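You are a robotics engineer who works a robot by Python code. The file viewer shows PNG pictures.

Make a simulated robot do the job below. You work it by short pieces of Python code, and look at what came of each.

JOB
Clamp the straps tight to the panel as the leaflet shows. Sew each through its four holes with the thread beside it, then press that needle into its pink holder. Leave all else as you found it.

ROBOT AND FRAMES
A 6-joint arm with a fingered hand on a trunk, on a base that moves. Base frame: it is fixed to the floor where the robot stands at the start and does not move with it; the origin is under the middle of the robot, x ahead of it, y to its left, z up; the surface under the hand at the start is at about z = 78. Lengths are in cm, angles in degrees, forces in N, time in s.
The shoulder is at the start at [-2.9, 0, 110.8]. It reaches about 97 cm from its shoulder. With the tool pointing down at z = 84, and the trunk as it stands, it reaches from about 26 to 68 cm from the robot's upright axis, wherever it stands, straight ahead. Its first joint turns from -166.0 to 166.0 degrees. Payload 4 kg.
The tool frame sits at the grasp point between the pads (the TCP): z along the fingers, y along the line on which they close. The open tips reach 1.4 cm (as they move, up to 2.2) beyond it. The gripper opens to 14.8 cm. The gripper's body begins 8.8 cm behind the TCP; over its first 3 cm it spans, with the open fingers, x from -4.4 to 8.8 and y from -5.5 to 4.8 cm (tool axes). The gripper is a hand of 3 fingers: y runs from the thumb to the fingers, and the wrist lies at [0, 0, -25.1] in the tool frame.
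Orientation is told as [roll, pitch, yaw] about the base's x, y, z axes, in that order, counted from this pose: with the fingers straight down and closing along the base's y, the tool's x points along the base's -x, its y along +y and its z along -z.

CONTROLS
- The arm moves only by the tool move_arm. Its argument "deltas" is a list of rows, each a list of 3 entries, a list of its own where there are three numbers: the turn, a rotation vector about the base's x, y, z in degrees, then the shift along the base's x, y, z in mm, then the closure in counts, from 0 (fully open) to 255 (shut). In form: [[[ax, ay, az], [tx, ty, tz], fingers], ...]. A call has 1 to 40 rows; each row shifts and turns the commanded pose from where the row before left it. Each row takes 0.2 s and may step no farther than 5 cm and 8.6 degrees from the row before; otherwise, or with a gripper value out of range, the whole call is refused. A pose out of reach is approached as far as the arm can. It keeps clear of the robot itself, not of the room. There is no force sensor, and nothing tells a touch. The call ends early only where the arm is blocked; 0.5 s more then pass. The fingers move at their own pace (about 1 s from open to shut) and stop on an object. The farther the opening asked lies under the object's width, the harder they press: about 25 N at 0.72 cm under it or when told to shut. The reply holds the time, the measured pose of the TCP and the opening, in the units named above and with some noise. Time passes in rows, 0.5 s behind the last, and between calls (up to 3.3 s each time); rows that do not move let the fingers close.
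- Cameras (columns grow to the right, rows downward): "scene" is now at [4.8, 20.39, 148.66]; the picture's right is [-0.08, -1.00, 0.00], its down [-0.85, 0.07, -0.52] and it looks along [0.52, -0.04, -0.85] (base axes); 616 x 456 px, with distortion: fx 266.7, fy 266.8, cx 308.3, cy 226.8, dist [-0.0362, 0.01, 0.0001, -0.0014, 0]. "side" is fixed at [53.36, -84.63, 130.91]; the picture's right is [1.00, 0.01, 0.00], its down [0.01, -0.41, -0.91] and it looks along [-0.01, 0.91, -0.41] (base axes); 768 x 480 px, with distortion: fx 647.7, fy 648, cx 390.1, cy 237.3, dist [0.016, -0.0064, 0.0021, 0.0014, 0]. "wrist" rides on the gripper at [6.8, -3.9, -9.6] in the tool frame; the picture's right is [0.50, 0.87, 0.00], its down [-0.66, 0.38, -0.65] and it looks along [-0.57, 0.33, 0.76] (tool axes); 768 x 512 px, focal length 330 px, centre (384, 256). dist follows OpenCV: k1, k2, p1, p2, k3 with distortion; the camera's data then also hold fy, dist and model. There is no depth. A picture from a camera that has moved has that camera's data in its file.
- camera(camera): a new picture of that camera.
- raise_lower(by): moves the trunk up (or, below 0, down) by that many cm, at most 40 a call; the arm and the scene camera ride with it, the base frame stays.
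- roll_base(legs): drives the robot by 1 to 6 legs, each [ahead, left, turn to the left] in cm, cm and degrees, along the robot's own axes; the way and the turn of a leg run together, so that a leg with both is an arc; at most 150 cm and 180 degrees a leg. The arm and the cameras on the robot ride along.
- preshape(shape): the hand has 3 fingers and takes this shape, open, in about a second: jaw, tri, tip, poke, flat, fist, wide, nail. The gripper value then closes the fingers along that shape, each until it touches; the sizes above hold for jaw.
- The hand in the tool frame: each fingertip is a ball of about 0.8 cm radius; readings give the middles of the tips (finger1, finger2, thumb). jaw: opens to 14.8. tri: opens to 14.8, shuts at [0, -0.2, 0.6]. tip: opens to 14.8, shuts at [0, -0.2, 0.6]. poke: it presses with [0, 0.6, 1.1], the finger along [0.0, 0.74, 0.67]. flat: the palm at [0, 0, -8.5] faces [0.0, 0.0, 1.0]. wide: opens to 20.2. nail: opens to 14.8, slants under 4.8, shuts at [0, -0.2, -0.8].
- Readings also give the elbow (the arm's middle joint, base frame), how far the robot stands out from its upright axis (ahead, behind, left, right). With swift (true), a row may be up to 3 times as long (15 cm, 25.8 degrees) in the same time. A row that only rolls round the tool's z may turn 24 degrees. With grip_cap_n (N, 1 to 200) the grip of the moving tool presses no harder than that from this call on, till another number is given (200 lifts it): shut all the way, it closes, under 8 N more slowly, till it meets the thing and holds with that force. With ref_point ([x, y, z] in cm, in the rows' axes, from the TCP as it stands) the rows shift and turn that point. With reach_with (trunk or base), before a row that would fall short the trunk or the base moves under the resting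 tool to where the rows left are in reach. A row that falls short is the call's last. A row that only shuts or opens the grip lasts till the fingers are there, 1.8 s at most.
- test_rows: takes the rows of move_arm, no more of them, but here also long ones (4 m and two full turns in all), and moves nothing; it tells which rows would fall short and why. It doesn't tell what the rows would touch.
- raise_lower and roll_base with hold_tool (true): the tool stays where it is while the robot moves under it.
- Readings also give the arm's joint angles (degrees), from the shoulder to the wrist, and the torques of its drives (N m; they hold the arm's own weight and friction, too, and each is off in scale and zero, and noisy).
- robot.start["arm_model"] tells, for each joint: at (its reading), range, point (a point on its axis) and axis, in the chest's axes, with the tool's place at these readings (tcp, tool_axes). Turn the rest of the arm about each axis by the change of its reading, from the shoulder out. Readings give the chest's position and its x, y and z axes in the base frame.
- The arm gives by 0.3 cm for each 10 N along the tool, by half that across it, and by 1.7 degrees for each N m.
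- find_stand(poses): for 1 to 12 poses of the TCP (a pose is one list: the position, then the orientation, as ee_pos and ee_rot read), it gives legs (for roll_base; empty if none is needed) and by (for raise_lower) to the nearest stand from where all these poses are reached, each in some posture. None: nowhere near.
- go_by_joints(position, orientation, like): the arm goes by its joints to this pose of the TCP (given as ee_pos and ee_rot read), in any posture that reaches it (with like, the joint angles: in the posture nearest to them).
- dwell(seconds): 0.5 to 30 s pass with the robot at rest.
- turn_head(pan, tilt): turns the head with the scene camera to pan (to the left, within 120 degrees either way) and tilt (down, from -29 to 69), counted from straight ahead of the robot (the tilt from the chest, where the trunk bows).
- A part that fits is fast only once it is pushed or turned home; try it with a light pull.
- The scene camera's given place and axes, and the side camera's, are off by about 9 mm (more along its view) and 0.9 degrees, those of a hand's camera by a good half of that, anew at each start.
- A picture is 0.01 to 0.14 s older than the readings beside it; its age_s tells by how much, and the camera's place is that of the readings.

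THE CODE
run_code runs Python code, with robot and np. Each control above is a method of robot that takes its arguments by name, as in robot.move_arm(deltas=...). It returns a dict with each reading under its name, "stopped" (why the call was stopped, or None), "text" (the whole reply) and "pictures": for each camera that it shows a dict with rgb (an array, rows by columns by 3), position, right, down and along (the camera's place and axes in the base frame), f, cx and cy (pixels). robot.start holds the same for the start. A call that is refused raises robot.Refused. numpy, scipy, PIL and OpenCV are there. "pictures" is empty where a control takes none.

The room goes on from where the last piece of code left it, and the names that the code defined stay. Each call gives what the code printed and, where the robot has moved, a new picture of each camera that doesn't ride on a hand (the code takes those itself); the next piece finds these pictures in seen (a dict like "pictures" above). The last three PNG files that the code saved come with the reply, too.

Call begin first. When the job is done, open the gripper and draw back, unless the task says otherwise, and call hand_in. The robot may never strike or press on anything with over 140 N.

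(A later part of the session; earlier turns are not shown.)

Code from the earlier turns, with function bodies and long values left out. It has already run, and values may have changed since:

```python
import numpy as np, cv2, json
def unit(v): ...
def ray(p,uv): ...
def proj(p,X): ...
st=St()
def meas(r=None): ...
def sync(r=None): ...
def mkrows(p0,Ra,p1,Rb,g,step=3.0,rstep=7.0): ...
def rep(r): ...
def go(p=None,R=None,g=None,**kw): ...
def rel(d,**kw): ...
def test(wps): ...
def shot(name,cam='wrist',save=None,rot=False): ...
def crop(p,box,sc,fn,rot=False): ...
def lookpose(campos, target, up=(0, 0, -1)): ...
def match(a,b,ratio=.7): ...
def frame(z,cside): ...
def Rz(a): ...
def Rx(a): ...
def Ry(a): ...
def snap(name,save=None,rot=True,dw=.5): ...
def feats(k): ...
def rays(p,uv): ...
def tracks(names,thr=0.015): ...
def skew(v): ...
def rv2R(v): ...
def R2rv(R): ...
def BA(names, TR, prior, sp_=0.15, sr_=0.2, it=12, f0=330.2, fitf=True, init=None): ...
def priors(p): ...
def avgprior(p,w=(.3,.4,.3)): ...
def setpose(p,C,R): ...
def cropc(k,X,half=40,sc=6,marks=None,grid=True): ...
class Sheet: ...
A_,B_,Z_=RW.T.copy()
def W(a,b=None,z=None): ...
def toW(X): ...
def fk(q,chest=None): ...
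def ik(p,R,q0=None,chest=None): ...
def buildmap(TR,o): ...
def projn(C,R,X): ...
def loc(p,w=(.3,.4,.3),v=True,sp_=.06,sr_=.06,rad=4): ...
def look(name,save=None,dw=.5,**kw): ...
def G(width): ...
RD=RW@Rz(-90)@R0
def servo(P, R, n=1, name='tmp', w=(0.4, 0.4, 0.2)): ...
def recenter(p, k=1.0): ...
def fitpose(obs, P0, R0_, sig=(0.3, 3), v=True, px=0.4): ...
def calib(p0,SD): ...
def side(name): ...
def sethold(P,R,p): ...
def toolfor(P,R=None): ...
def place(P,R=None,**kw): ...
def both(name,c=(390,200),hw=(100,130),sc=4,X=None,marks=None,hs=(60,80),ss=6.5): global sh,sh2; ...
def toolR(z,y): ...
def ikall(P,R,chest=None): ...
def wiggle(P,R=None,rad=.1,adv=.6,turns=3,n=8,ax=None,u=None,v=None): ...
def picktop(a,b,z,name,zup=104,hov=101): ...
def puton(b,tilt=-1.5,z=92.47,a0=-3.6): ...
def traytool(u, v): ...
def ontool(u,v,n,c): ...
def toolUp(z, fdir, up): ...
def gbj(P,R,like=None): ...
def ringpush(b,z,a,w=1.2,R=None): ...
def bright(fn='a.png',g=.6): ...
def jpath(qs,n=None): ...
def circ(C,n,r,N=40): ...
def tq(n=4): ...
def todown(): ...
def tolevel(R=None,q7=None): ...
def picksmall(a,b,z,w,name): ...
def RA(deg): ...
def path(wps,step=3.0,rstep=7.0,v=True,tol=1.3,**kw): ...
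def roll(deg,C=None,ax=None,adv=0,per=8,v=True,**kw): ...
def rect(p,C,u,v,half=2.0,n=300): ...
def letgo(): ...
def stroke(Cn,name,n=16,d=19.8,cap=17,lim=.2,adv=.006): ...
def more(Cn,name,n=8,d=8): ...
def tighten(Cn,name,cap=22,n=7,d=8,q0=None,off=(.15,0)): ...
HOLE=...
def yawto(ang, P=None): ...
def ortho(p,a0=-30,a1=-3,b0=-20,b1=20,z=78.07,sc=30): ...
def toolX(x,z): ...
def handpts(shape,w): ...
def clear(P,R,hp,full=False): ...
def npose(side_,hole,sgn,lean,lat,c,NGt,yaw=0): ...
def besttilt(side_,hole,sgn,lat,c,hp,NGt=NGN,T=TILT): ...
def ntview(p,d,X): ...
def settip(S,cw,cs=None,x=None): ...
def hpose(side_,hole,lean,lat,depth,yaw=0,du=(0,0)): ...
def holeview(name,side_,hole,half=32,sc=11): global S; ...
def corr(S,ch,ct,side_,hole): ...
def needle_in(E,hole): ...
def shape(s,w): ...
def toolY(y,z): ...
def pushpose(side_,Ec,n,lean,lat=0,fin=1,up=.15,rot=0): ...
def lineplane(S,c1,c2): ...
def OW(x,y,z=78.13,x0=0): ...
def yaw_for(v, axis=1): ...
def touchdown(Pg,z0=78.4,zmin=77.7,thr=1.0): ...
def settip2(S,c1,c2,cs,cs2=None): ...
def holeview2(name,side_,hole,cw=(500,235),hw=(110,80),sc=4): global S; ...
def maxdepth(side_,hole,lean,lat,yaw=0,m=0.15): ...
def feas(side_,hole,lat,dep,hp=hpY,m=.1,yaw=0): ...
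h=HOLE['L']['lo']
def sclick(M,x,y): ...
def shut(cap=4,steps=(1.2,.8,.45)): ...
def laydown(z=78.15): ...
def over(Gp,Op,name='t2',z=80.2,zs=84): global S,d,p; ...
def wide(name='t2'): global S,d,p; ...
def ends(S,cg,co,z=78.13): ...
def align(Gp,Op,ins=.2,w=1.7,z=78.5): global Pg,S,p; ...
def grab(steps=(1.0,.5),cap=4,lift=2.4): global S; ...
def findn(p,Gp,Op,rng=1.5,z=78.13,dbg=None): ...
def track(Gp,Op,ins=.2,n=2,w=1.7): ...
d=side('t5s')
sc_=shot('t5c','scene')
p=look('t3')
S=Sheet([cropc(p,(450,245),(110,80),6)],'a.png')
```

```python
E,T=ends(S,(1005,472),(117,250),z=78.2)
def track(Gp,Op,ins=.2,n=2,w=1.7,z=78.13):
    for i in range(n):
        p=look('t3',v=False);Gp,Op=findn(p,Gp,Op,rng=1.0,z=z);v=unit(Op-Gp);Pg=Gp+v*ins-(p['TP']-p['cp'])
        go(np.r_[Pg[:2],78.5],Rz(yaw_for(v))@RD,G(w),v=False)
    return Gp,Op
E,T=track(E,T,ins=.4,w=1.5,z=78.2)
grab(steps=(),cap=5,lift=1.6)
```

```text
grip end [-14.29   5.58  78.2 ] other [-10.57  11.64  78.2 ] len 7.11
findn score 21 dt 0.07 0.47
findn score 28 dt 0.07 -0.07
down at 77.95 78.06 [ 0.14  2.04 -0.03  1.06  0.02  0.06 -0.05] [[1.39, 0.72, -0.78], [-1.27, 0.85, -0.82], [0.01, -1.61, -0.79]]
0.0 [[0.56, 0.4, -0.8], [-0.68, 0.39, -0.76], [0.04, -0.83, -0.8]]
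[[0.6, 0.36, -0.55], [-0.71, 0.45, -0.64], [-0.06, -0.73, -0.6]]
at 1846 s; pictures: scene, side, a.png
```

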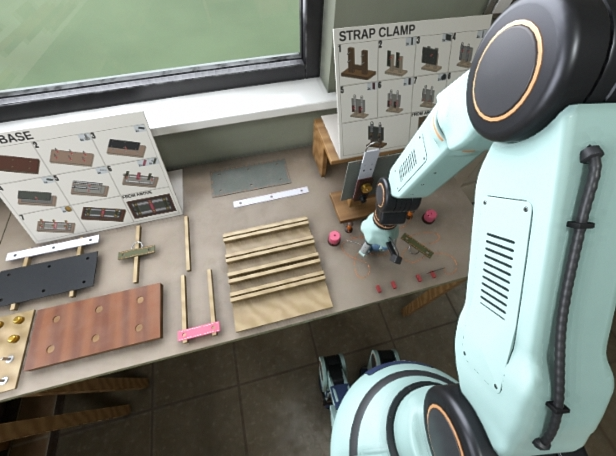

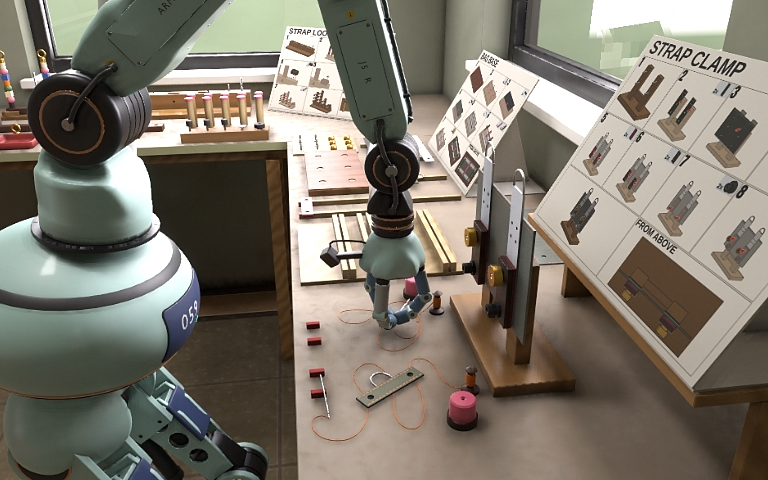

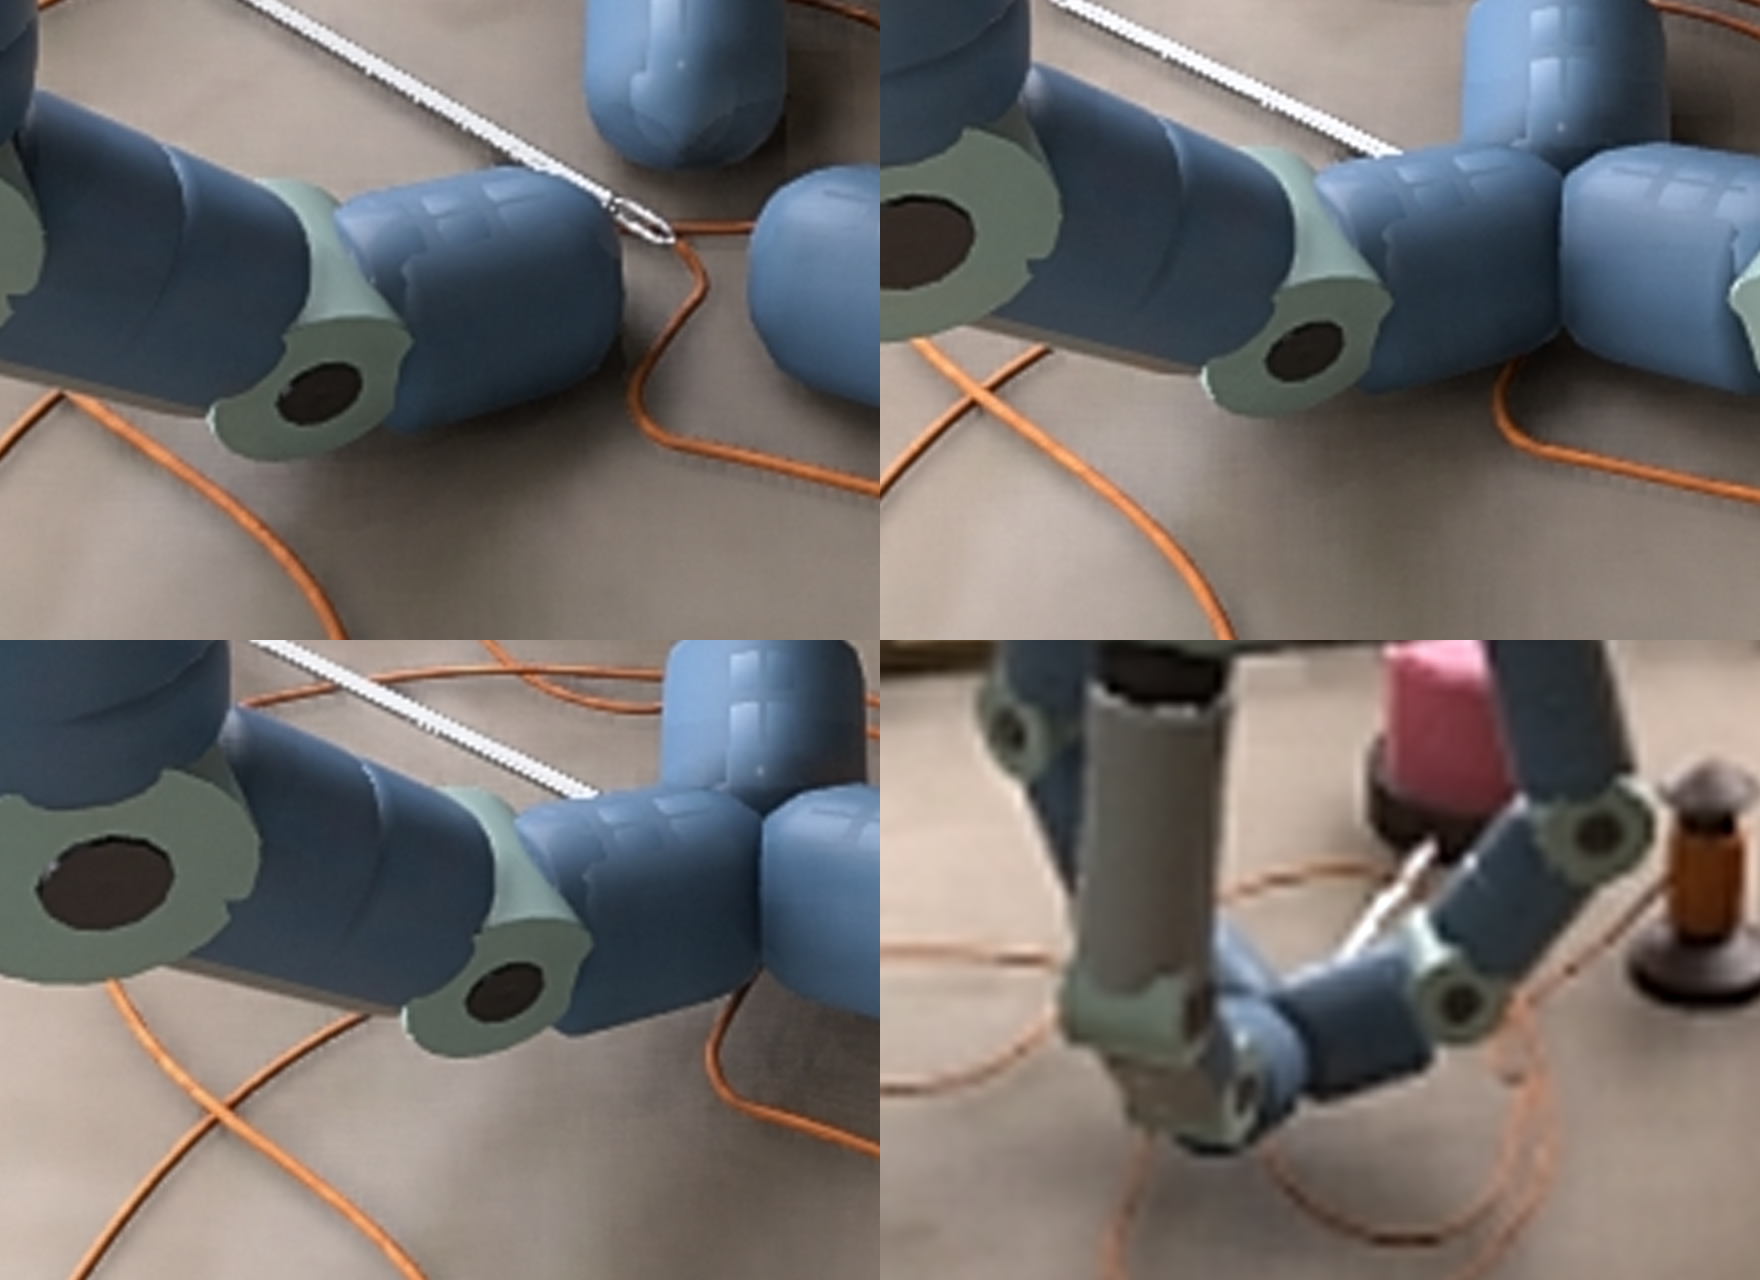

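```python
go(st.p+Z_*4,step=.8,v=False)
go(W(-16,6,97),step=2,v=False);yawto(0,W(-14,6,97.4))
st.nt=np.array([0,6.9,-.2]);st.ng=np.array([0,-.25,-.2])
def nview(name='n1'):
    global S
    p=look(name);d=side(name+'s');mk=[p['TP']+p['TR']@(st.nt*t+st.ng*(1-t)) for t in (1,.8,.6,.4)]
    S=Sheet([cropc(p,(500,205),(110,80),4,marks=mk),cropc(d,p['TP']+p['TR']@[0,4,0],(27.5,20),16,marks=mk)],'a.png');return p
p=nview()
for lat in (45,60,75,90):
    print(lat,[(l,round(maxdepth(-1,h,l,lat),1)) for l in (5,10,15,20,25)])
```

```text
loc n 16 corr [-0.03 -0.03 -0.07  0.04 -0.04  0.03] tool W [-13.94   6.04  97.08] vs cmd [ 0.06  0.04 -0.32] [ 0.09 -0.02  0.2 ]
45 [(5, np.float64(3.5)), (10, np.float64(3.8)), (15, np.float64(4.2)), (20, np.float64(4.5)), (25, np.float64(4.7))]
60 [(5, np.float64(3.5)), (10, np.float64(3.8)), (15, np.float64(4.2)), (20, np.float64(4.5)), (25, np.float64(4.7))]
75 [(5, np.float64(3.9)), (10, np.float64(4.1)), (15, np.float64(3.9)), (20, np.float64(3.9)), (25, np.float64(2.5))]
90 [(5, np.float64(3.4)), (10, np.float64(2.4)), (15, np.float64(2.2)), (20, np.float64(2.1)), (25, np.float64(2.0))]
at 1854 s; pictures: scene, side, a.png
```

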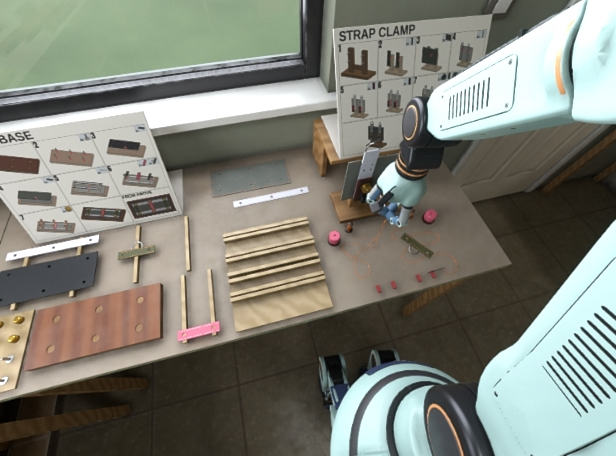

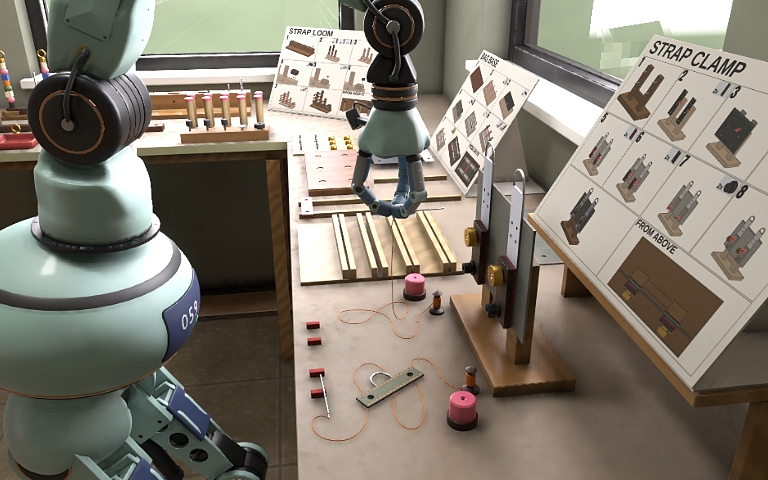

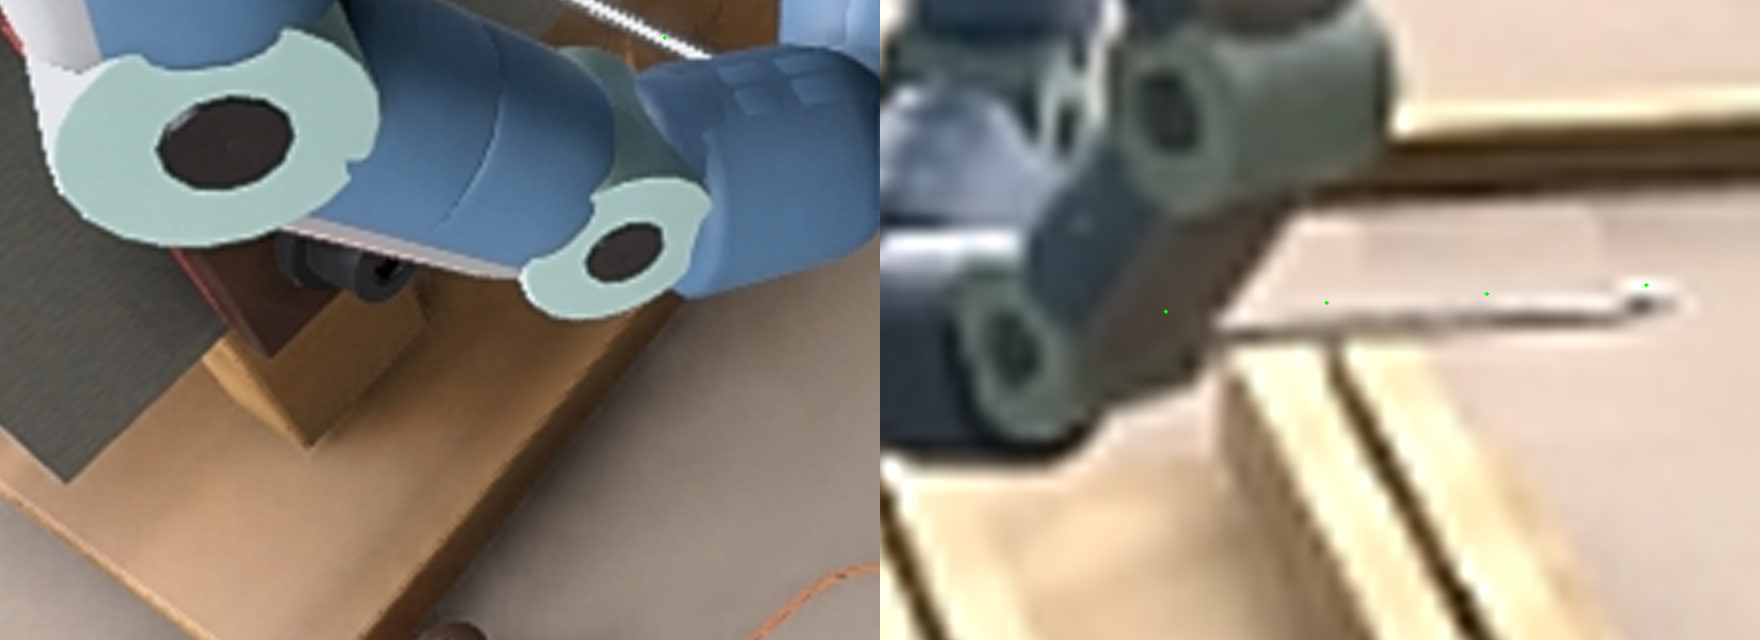

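```python
def hp2(side_,hole,pitch,yawh,lat,depth,du=(0,0)):
    """pitch>0: held end high; yawh>0: held end toward +b; lat>0: wrist toward +b"""
    pt,yw,la=np.radians([pitch,yawh,lat])
    n=(side_*A_*np.cos(yw)+B_*np.sin(yw))*np.cos(pt)+Z_*np.sin(pt)
    u0=unit(Z_-n*n[2]);s0=np.cross(u0,n);s0*=np.sign(s0@B_);u=u0*np.cos(la)+s0*np.sin(la)
    ax=unit(st.ng-st.nt);Rn=toolX(ax,[0,0,1.]);R=toolX(n,-u)@Rn.T
    Hc=W(-.36,hole[0]+du[0],hole[1]+du[1]);T=Hc+n*(.46-depth)
    return T-R@st.nt,R
st.nt=np.array([0,7.15,0.]);st.ng=np.array([0,0,0.])
hpO=handpts('nail',.6)
def md(side_,hole,pitch,yawh,lat,m=.1):
    for d in np.arange(5.5,2,-.1):
        if clear(*hp2(side_,hole,pitch,yawh,lat,d),hpO)>m: return round(float(d),1)
    return 0
for nm,sd_ in [('lo',-1),('li',-1),('uo',-1),('ui',-1),('lo',1),('li',1),('uo',1),('ui',1)]:
    res=[(md(sd_,HOLE['L'][nm],0,yw,la),yw,la) for yw in (-18,-12,-6,0,6,12,18) for la in range(-75,76,5)]
    res.sort(reverse=True);print(nm,sd_,res[:8])
```

```text
lo -1 [(4.6, -18, 75), (4.5, -12, 75), (4.4, -6, 75), (4.3, -18, 70), (4.2, -6, 70), (4.2, -12, 70), (4.1, 18, -70), (4.1, 0, 70)]
li -1 [(4.5, 18, -75), (4.3, 18, -70), (4.1, 12, -70), (4.1, 12, -75), (4.1, -18, 70), (3.9, 18, -65), (3.9, -18, 65), (3.8, 12, -65)]
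uo -1 [(4.7, 6, -15), (4.6, 6, -10), (4.6, -18, 75), (4.5, 0, -5), (4.5, -12, 75), (4.4, 12, -15), (4.4, 6, -5), (4.4, 0, 0)]
ui -1 [(4.7, -6, 15), (4.6, 18, -75), (4.6, -6, 10), (4.5, 0, 5), (4.5, 0, 0), (4.4, 0, 10), (4.4, -6, 5), (4.4, -12, 15)]
lo 1 [(4.7, -12, 75), (4.6, -6, 70), (4.6, -12, 70), (4.6, -12, 65), (4.6, -18, 70), (4.5, -18, 65), (4.4, -6, 75), (4.4, -6, 65)]
li 1 [(4.4, -12, 65), (4.4, -18, 60), (4.3, -12, 60), (4.2, -6, 65), (4.2, -18, 55), (4.1, -6, 60), (4.1, -6, 55), (4.1, -12, 55)]
uo 1 [(5.2, -18, 75), (5.0, -18, 70), (4.9, -12, 75), (4.9, -12, 70), (4.8, -18, 65), (4.7, 6, -15), (4.7, -12, 65), (4.6, 6, -10)]
ui 1 [(4.8, -18, 75), (4.7, -6, 15), (4.6, 0, 0), (4.6, 0, -5), (4.6, -6, 10), (4.6, -18, 70), (4.5, 0, 5), (4.5, -12, 75)]
at 1854 s; pictures: none, as the robot has not moved
```

```python
wp=[hp2(-1,h,0,0,la,-5) for la in (0,25,50,75)]+[hp2(-1,h,0,-9,75,d) for d in (-1,2,4.3)]
print(test(wp))
for P,R in wp: print(np.round(toW(P),1),clear(P,R,hpO,full=True),[np.round(q) for q in ikall(P,R)][:2])
for yw in (-12,-9,-6,-3,0):
    print(yw,[(la,round(clear(*hp2(-1,h,0,yw,la,4.3),hpO),2)) for la in (68,70,72,74,76,78,80)])
```

```text
every row is in reach
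fingertips at the last pose, as now bent (base frame): [[63.1, 2.2, 96.8], [63.2, 1.9, 98.0], [62.1, 1.7, 97.4]]
[-13.    7.   97.4] (np.float64(7.235853794436728), array([  0. ,   3.6, -10. ,   1.3]), array([ -0.85,  -0.45,   4.45,   7.85, 104.  , 106.9 ]), np.float64(18.58001428003062)) [array([ -1.,   8.,   0., 121.,  -0.,  42.,  -9.])]
[-13.    7.   97.4] (np.float64(7.8830892039564615), array([  0. ,   3.6, -10. ,   1.3]), array([ -0.85,  -0.45,   4.45,   7.85, 104.  , 106.9 ]), np.float64(17.72041199054836)) [array([-16.,  11.,   0., 122., -38.,  48.,  35.]), array([ -16.,   11.,    0.,  122.,  142.,  -48., -145.])]
[-13.    7.   97.4] (np.float64(7.829227293763869), array([ 2.78,  1.6 , -1.32,  0.8 ]), array([-3.4, -1.9,  4.6,  7.4, 91.1, 93.9]), np.float64(16.41409831624362)) [array([-28.,  22.,   0., 121., -57.,  67.,  60.]), array([ -28.,   22.,    0.,  121.,  123.,  -67., -120.])]
[-13.    7.   97.4] (np.float64(7.311388372865605), array([ 3.39,  1.96, -2.22,  0.8 ]), array([-3.4, -1.9,  4.6,  7.4, 91.1, 93.9]), np.float64(15.19890998203841)) [array([-33.,  37.,   0., 117., -65.,  87.,  74.]), array([ -33.,   37.,    0.,  117.,  115.,  -87., -106.])]
[-8.9  5.7 97.4] (np.float64(3.549557406039461), array([ 3.08,  1.78, -1.77,  0.8 ]), array([-3.4, -1.9,  4.6,  7.4, 91.1, 93.9]), np.float64(12.351873364295493)) [array([-31.,  36.,   0., 117., -75.,  84.,  72.]), array([ -31.,   36.,    0.,  117.,  105.,  -84., -108.])]
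[-5.9  6.2 97.4] (np.float64(1.170576562818205), array([ 2.78,  1.6 , -1.32,  0.8 ]), array([-3.4, -1.9,  4.6,  7.4, 91.1, 93.9]), np.float64(9.774945462120687)) [array([-30.,  38.,   0., 111., -76.,  84.,  68.]), array([ -30.,   38.,    0.,  111.,  104.,  -84., -112.])]
[-3.6  6.5 97.4] (np.float64(0.23703494052407525), array([-3.69,  2.13, -2.67,  0.8 ]), array([ -0.83,  -0.5 ,   4.25,   8.05,  85.  , 104.  ]), np.float64(7.799300737120003)) [array([-30.,  40.,   0., 107., -76.,  85.,  65.]), array([ -30.,   40.,    0.,  107.,  104.,  -85., -115.])]
-12 [(68, np.float64(0.02)), (70, np.float64(0.1)), (72, np.float64(0.18)), (74, np.float64(0.24)), (76, np.float64(0.26)), (78, np.float64(0.17)), (80, np.float64(0.07))]
-9 [(68, np.float64(-0.03)), (70, np.float64(0.06)), (72, np.float64(0.13)), (74, np.float64(0.2)), (76, np.float64(0.28)), (78, np.float64(0.19)), (80, np.float64(0.09))]
-6 [(68, np.float64(-0.07)), (70, np.float64(0.03)), (72, np.float64(0.09)), (74, np.float64(0.16)), (76, np.float64(0.2)), (78, np.float64(0.14)), (80, np.float64(0.09))]
-3 [(68, np.float64(-0.11)), (70, np.float64(-0.01)), (72, np.float64(0.05)), (74, np.float64(0.07)), (76, np.float64(-0.0)), (78, np.float64(-0.07)), (80, np.float64(-0.13))]
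0 [(68, np.float64(-0.14)), (70, np.float64(-0.05)), (72, np.float64(-0.08)), (74, np.float64(-0.11)), (76, np.float64(-0.17)), (78, np.float64(-0.26)), (80, np.float64(-0.34))]
at 1854 s; pictures: scene, side
```

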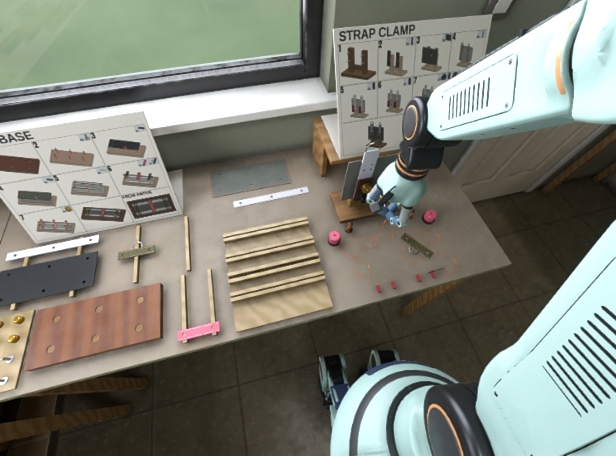

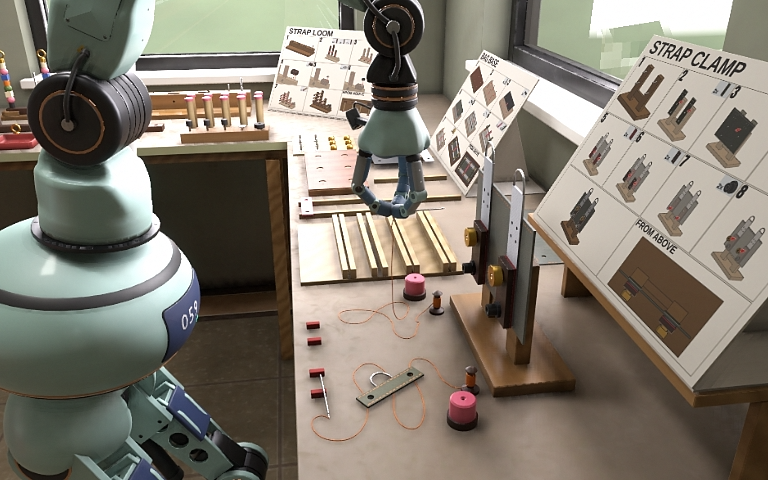

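```python
path([(P,R,None) for P,R in wp[:4]],step=1.5,rstep=5,v=False)
go(*hp2(-1,h,0,-9,75,-1),step=1,rstep=3)
p=holeview2('h1',-1,h)
```

```text
t1859 pos [57.92 -0.28 97.31] rot [ -0.5 -75.2 -71. ] err [ 0.01  0.11 -0.11] [-0.23  0.06 -0.03] w 0.0 q [-31.2, 36.6, 0.0, 117.3, -75.3, 83.8, 72.3] 
loc n 0 corr [0. 0. 0. 0. 0. 0.] tool W [-8.83  5.76 97.34] vs cmd [ 0.03  0.05 -0.08] [-0.13  0.04 -0.02]
tip W [-1.77  6.87 97.33] hole [-0.82  7.05 97.42] 0.0 [[0.6, 0.36, -0.55], [-0.71, 0.45, -0.64], [-0.06, -0.73, -0.6]]
at 1860 s; pictures: scene, side, a.png
```

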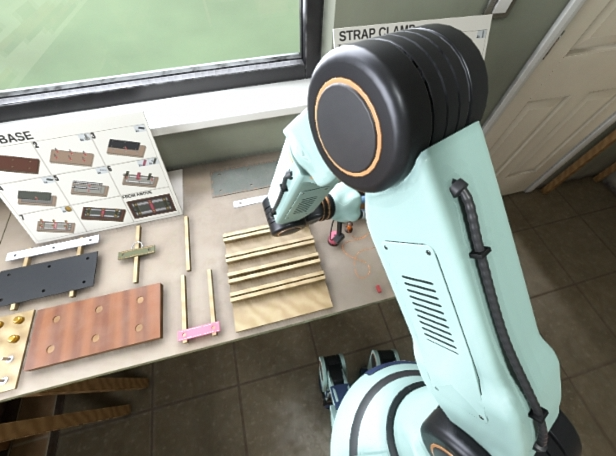

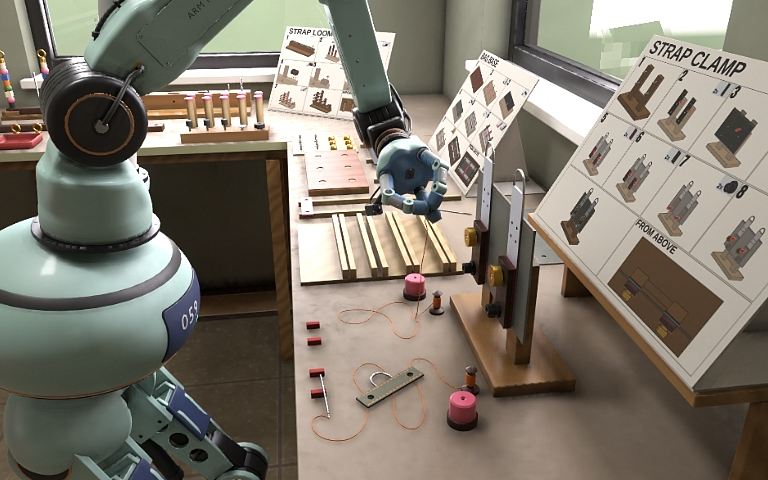

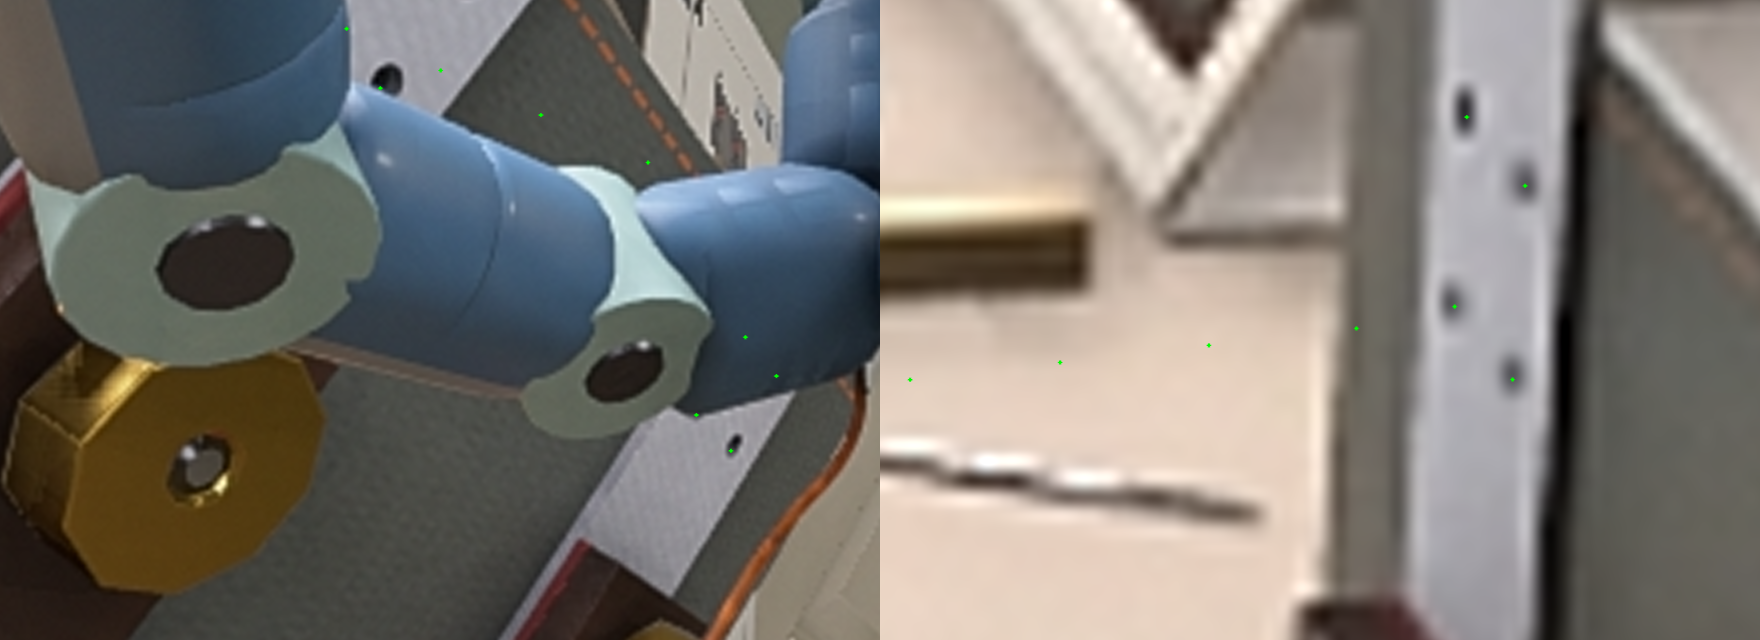

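```python
path([(*hp2(-1,h,0,0,la,-4),None) for la in (60,30,0)],step=2,rstep=7,v=False)
p=nview();print(st.last['fingertips'])
sc_=shot('c1','scene')
cv2.imwrite('b.png',cv2.cvtColor(cropc(sc_,st.p+A_*3,(40,30),12)[0],cv2.COLOR_RGB2BGR))
```

```text
loc n 14 corr [-0.03  0.04 -0.06  0.11 -0.05  0.01] tool W [-11.98   7.17  97.19] vs cmd [-0.01  0.12 -0.23] [ 0.14 -0.07 -0.  ]
[[0.6, 0.36, -0.55], [-0.71, 0.45, -0.64], [-0.06, -0.73, -0.6]]
at 1864 s; pictures: scene, side, a.png, b.png
```

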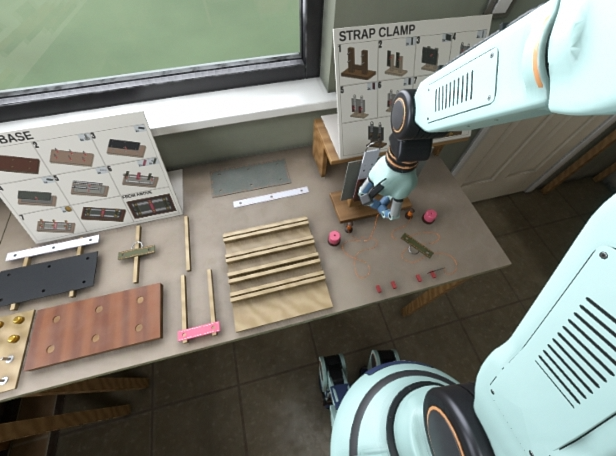

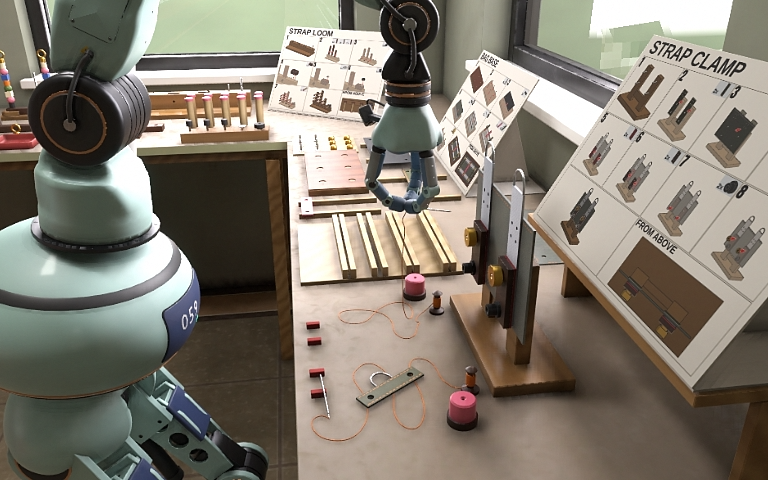

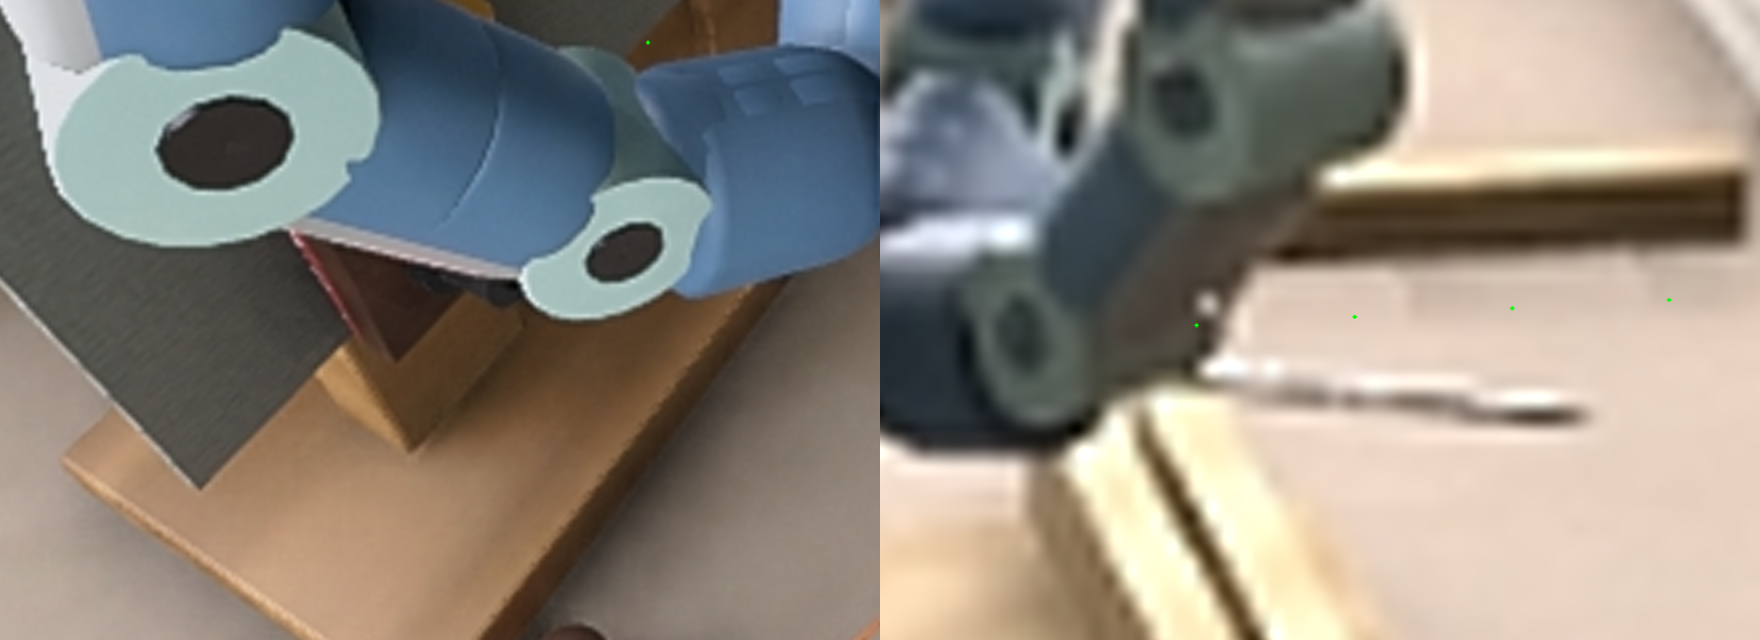

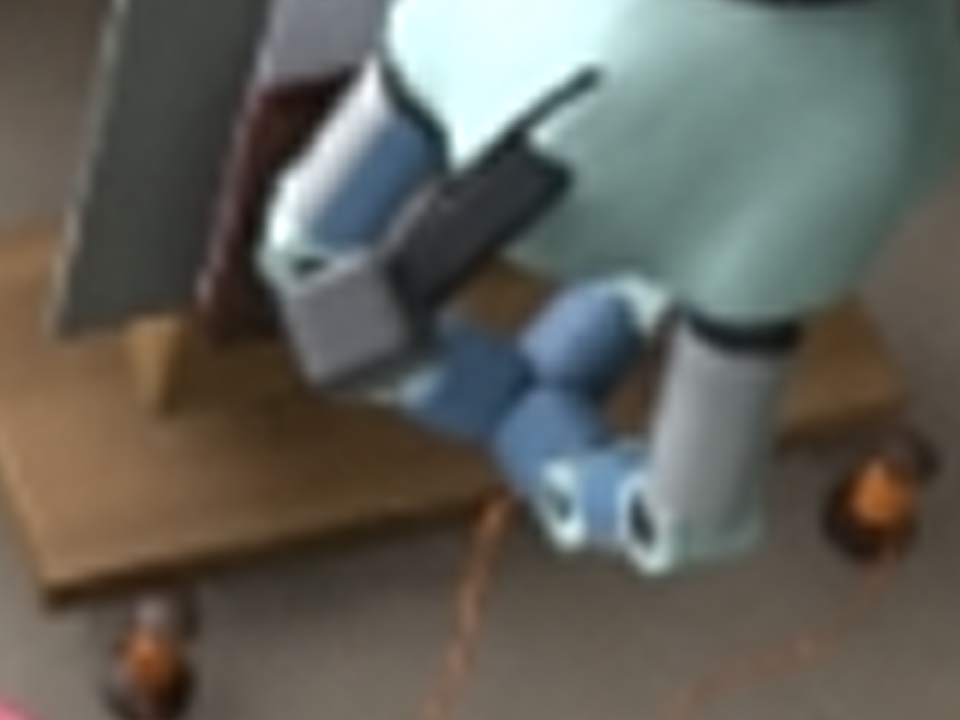

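```python
def multiview(angs=(0,-50,-100),P=None):
    global S,MV
    MV=[];it=[];P=st.p.copy() if P is None else P;R0_=st.R.copy()
    for a_ in angs:
        go(P,Rz(a_)@R0_,v=False,rstep=6);p=look('mv',v=False);d=dict(side('mvs'));d['TP'],d['TR']=p['TP'],p['TR']
        it.append(cropc(d,p['TP']+p['TR']@[0,3,0],(36,24),12))
    S=Sheet(it,'a.png',2)
def tooltri(obs):
    A=np.zeros((3,3));b=np.zeros(3)
    for p,uv in obs:
        o,d=ray(p,uv);o=p['TR'].T@(o-p['TP']);d=p['TR'].T@d;M=np.eye(3)-np.outer(d,d);A+=M;b+=M@o
    X=np.linalg.solve(A,b);return X,[np.round(proj(p,p['TP']+p['TR']@X)-np.array(uv),1) for p,uv in obs]
go(W(-15,7,97),v=False)
multiview((0,-60,-120))
```

```text
at 1871 s; pictures: scene, side, a.png
```

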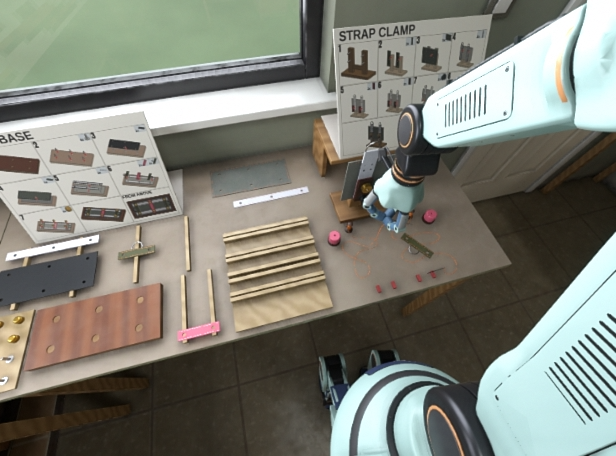

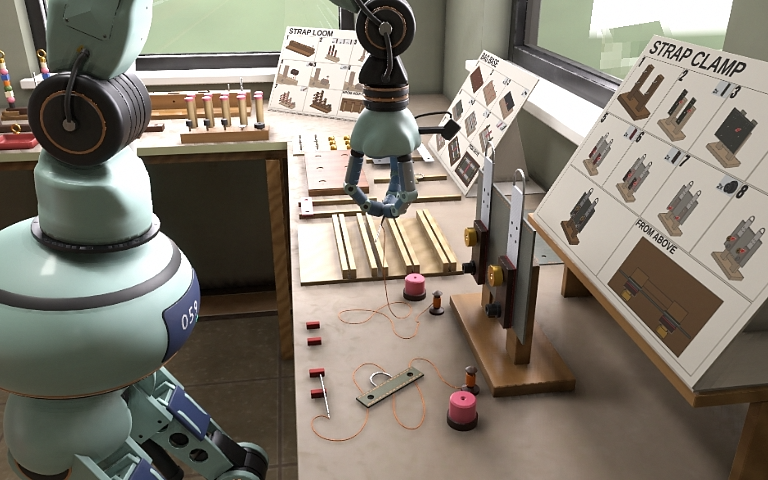

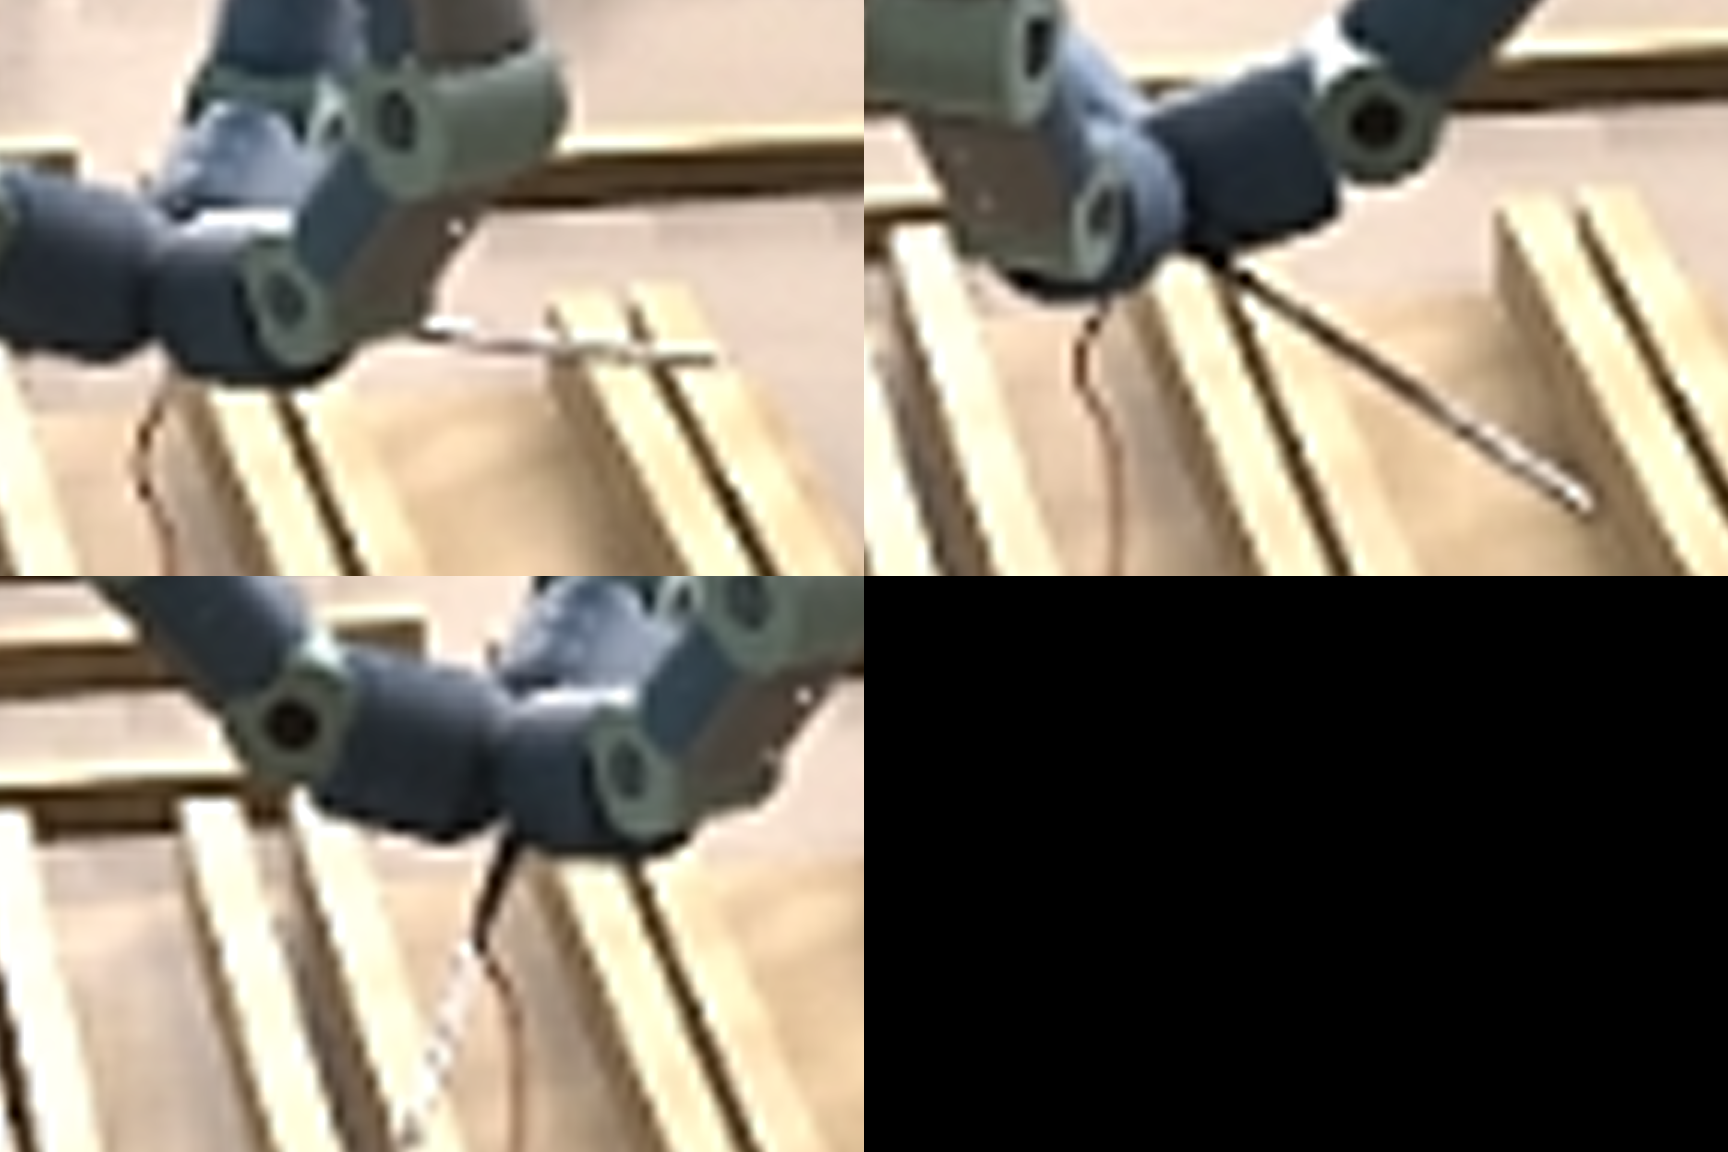

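```python
X,e=tooltri([S(722,360),S(1594,510),S(402,1148)]);print(X,e)
# shaft direction from two planes
def toolplane(S,c1,c2):
    p,_=S(*c1);o,n=lineplane(S,c1,c2);return p['TR'].T@(o-p['TP']),p['TR'].T@n
def shaft(S,pairs,tip):
    N=np.array([toolplane(S,*c)[1] for c in pairs]);d=np.linalg.svd(N)[2][-1];d*=np.sign(d@tip);return d
dd=shaft(S,[((430,330),(722,360)),((1230,273),(1594,510)),((510,850),(402,1148))],X);print(dd,X-dd*7.15,np.degrees(np.arcsin(dd[[0,2]])))
```

```text
[1.19 6.82 1.74] [array([0.5, 0.6]), array([-0.2, -0.6]), array([0.4, 0. ])]
[0.16 0.96 0.23] [ 0.08 -0.05  0.11] [ 8.93 13.19]
at 1871 s; pictures: none, as the robot has not moved
```

```python
st.nt=X.copy();st.ng=X-dd*7.15
for nm,sd_ in [('lo',-1),('li',-1),('uo',-1)]:
    res=[(md(sd_,HOLE['L'][nm],0,yw,la),yw,la) for yw in (-12,-9,-6,-3,0,3,6,9,12) for la in range(-35,36,5)]
    res.sort(reverse=True);print(nm,sd_,res[:12])
yawto(0,W(-14,7,97.5))
```

```text
lo -1 [(5.0, -9, 5), (4.9, -6, 35), (4.9, -6, 30), (4.9, -9, 20), (4.9, -9, 15), (4.9, -9, 10), (4.9, -9, 0), (4.8, -6, 25), (4.8, -6, 20), (4.8, -6, 15), (4.8, -6, 5), (4.8, -6, 0)]
li -1 [(5.1, -12, 35), (5.1, -12, 30), (5.1, -12, 25), (5.1, -12, 20), (5.0, -9, 35), (5.0, -12, 15), (4.9, -9, 30), (4.9, -9, 25), (4.9, -9, 20), (4.9, -9, 10), (4.9, -12, 10), (4.8, -9, 15)]
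uo -1 [(5.1, -6, 5), (5.1, -6, 0), (5.1, -6, -5), (5.1, -6, -10), (5.1, -9, -5), (5.0, 0, -15), (5.0, -3, -5), (5.0, -3, -10), (5.0, -3, -15), (5.0, -6, 15), (5.0, -6, 10), (5.0, -6, -15)]
at 1876 s; pictures: scene, side
```

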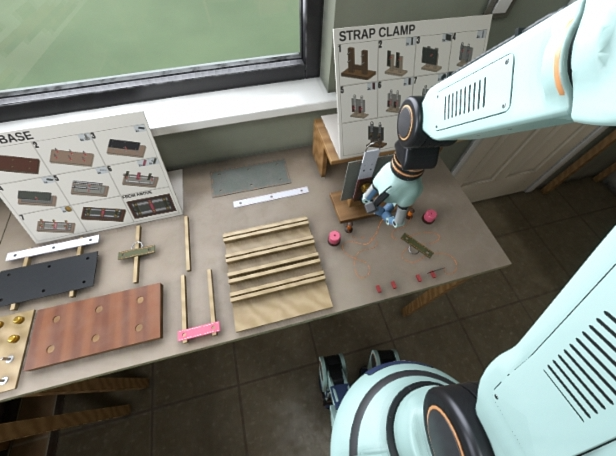

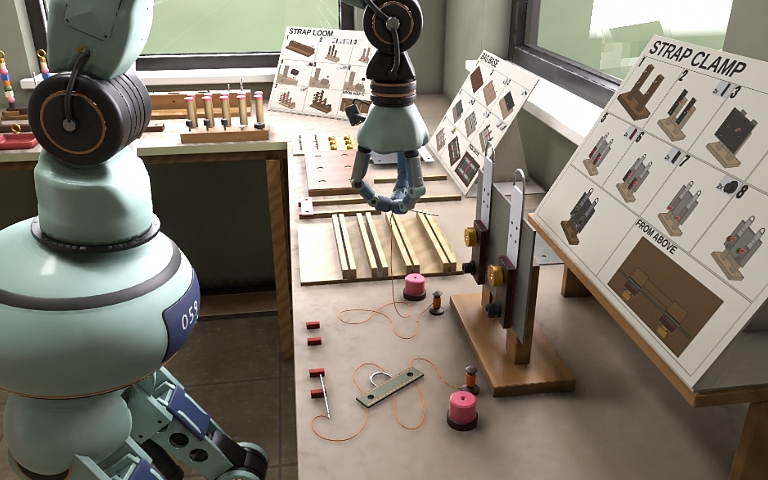

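```python
cfg=(0,-6,0)
go(*hp2(-1,h,*cfg,-2),step=1.5,rstep=3,v=False)
go(*hp2(-1,h,*cfg,-.3,du=(0,.12)),step=.5)
p=holeview2('h1',-1,h)
```

```text
t1879 pos [58.45  0.25 97.41] rot [ 12.7   2.2 -83.1] err [-0.03  0.1  -0.24] [0.08 0.34 0.29] w 0.0 q [1.7, 8.4, 0.0, 122.3, 8.9, 28.8, -15.8] 
loc n 7 corr [ 0.02  0.05 -0.05  0.03  0.02  0.03] tool W [-8.2   6.32 97.45] vs cmd [ 0.01  0.18 -0.2 ] [0.14 0.17 0.2 ]
tip W [-1.11  7.18 97.32] hole [-0.82  7.05 97.42] 0.0 [[0.6, 0.36, -0.55], [-0.71, 0.45, -0.64], [-0.06, -0.73, -0.6]]
at 1880 s; pictures: scene, side, a.png
```

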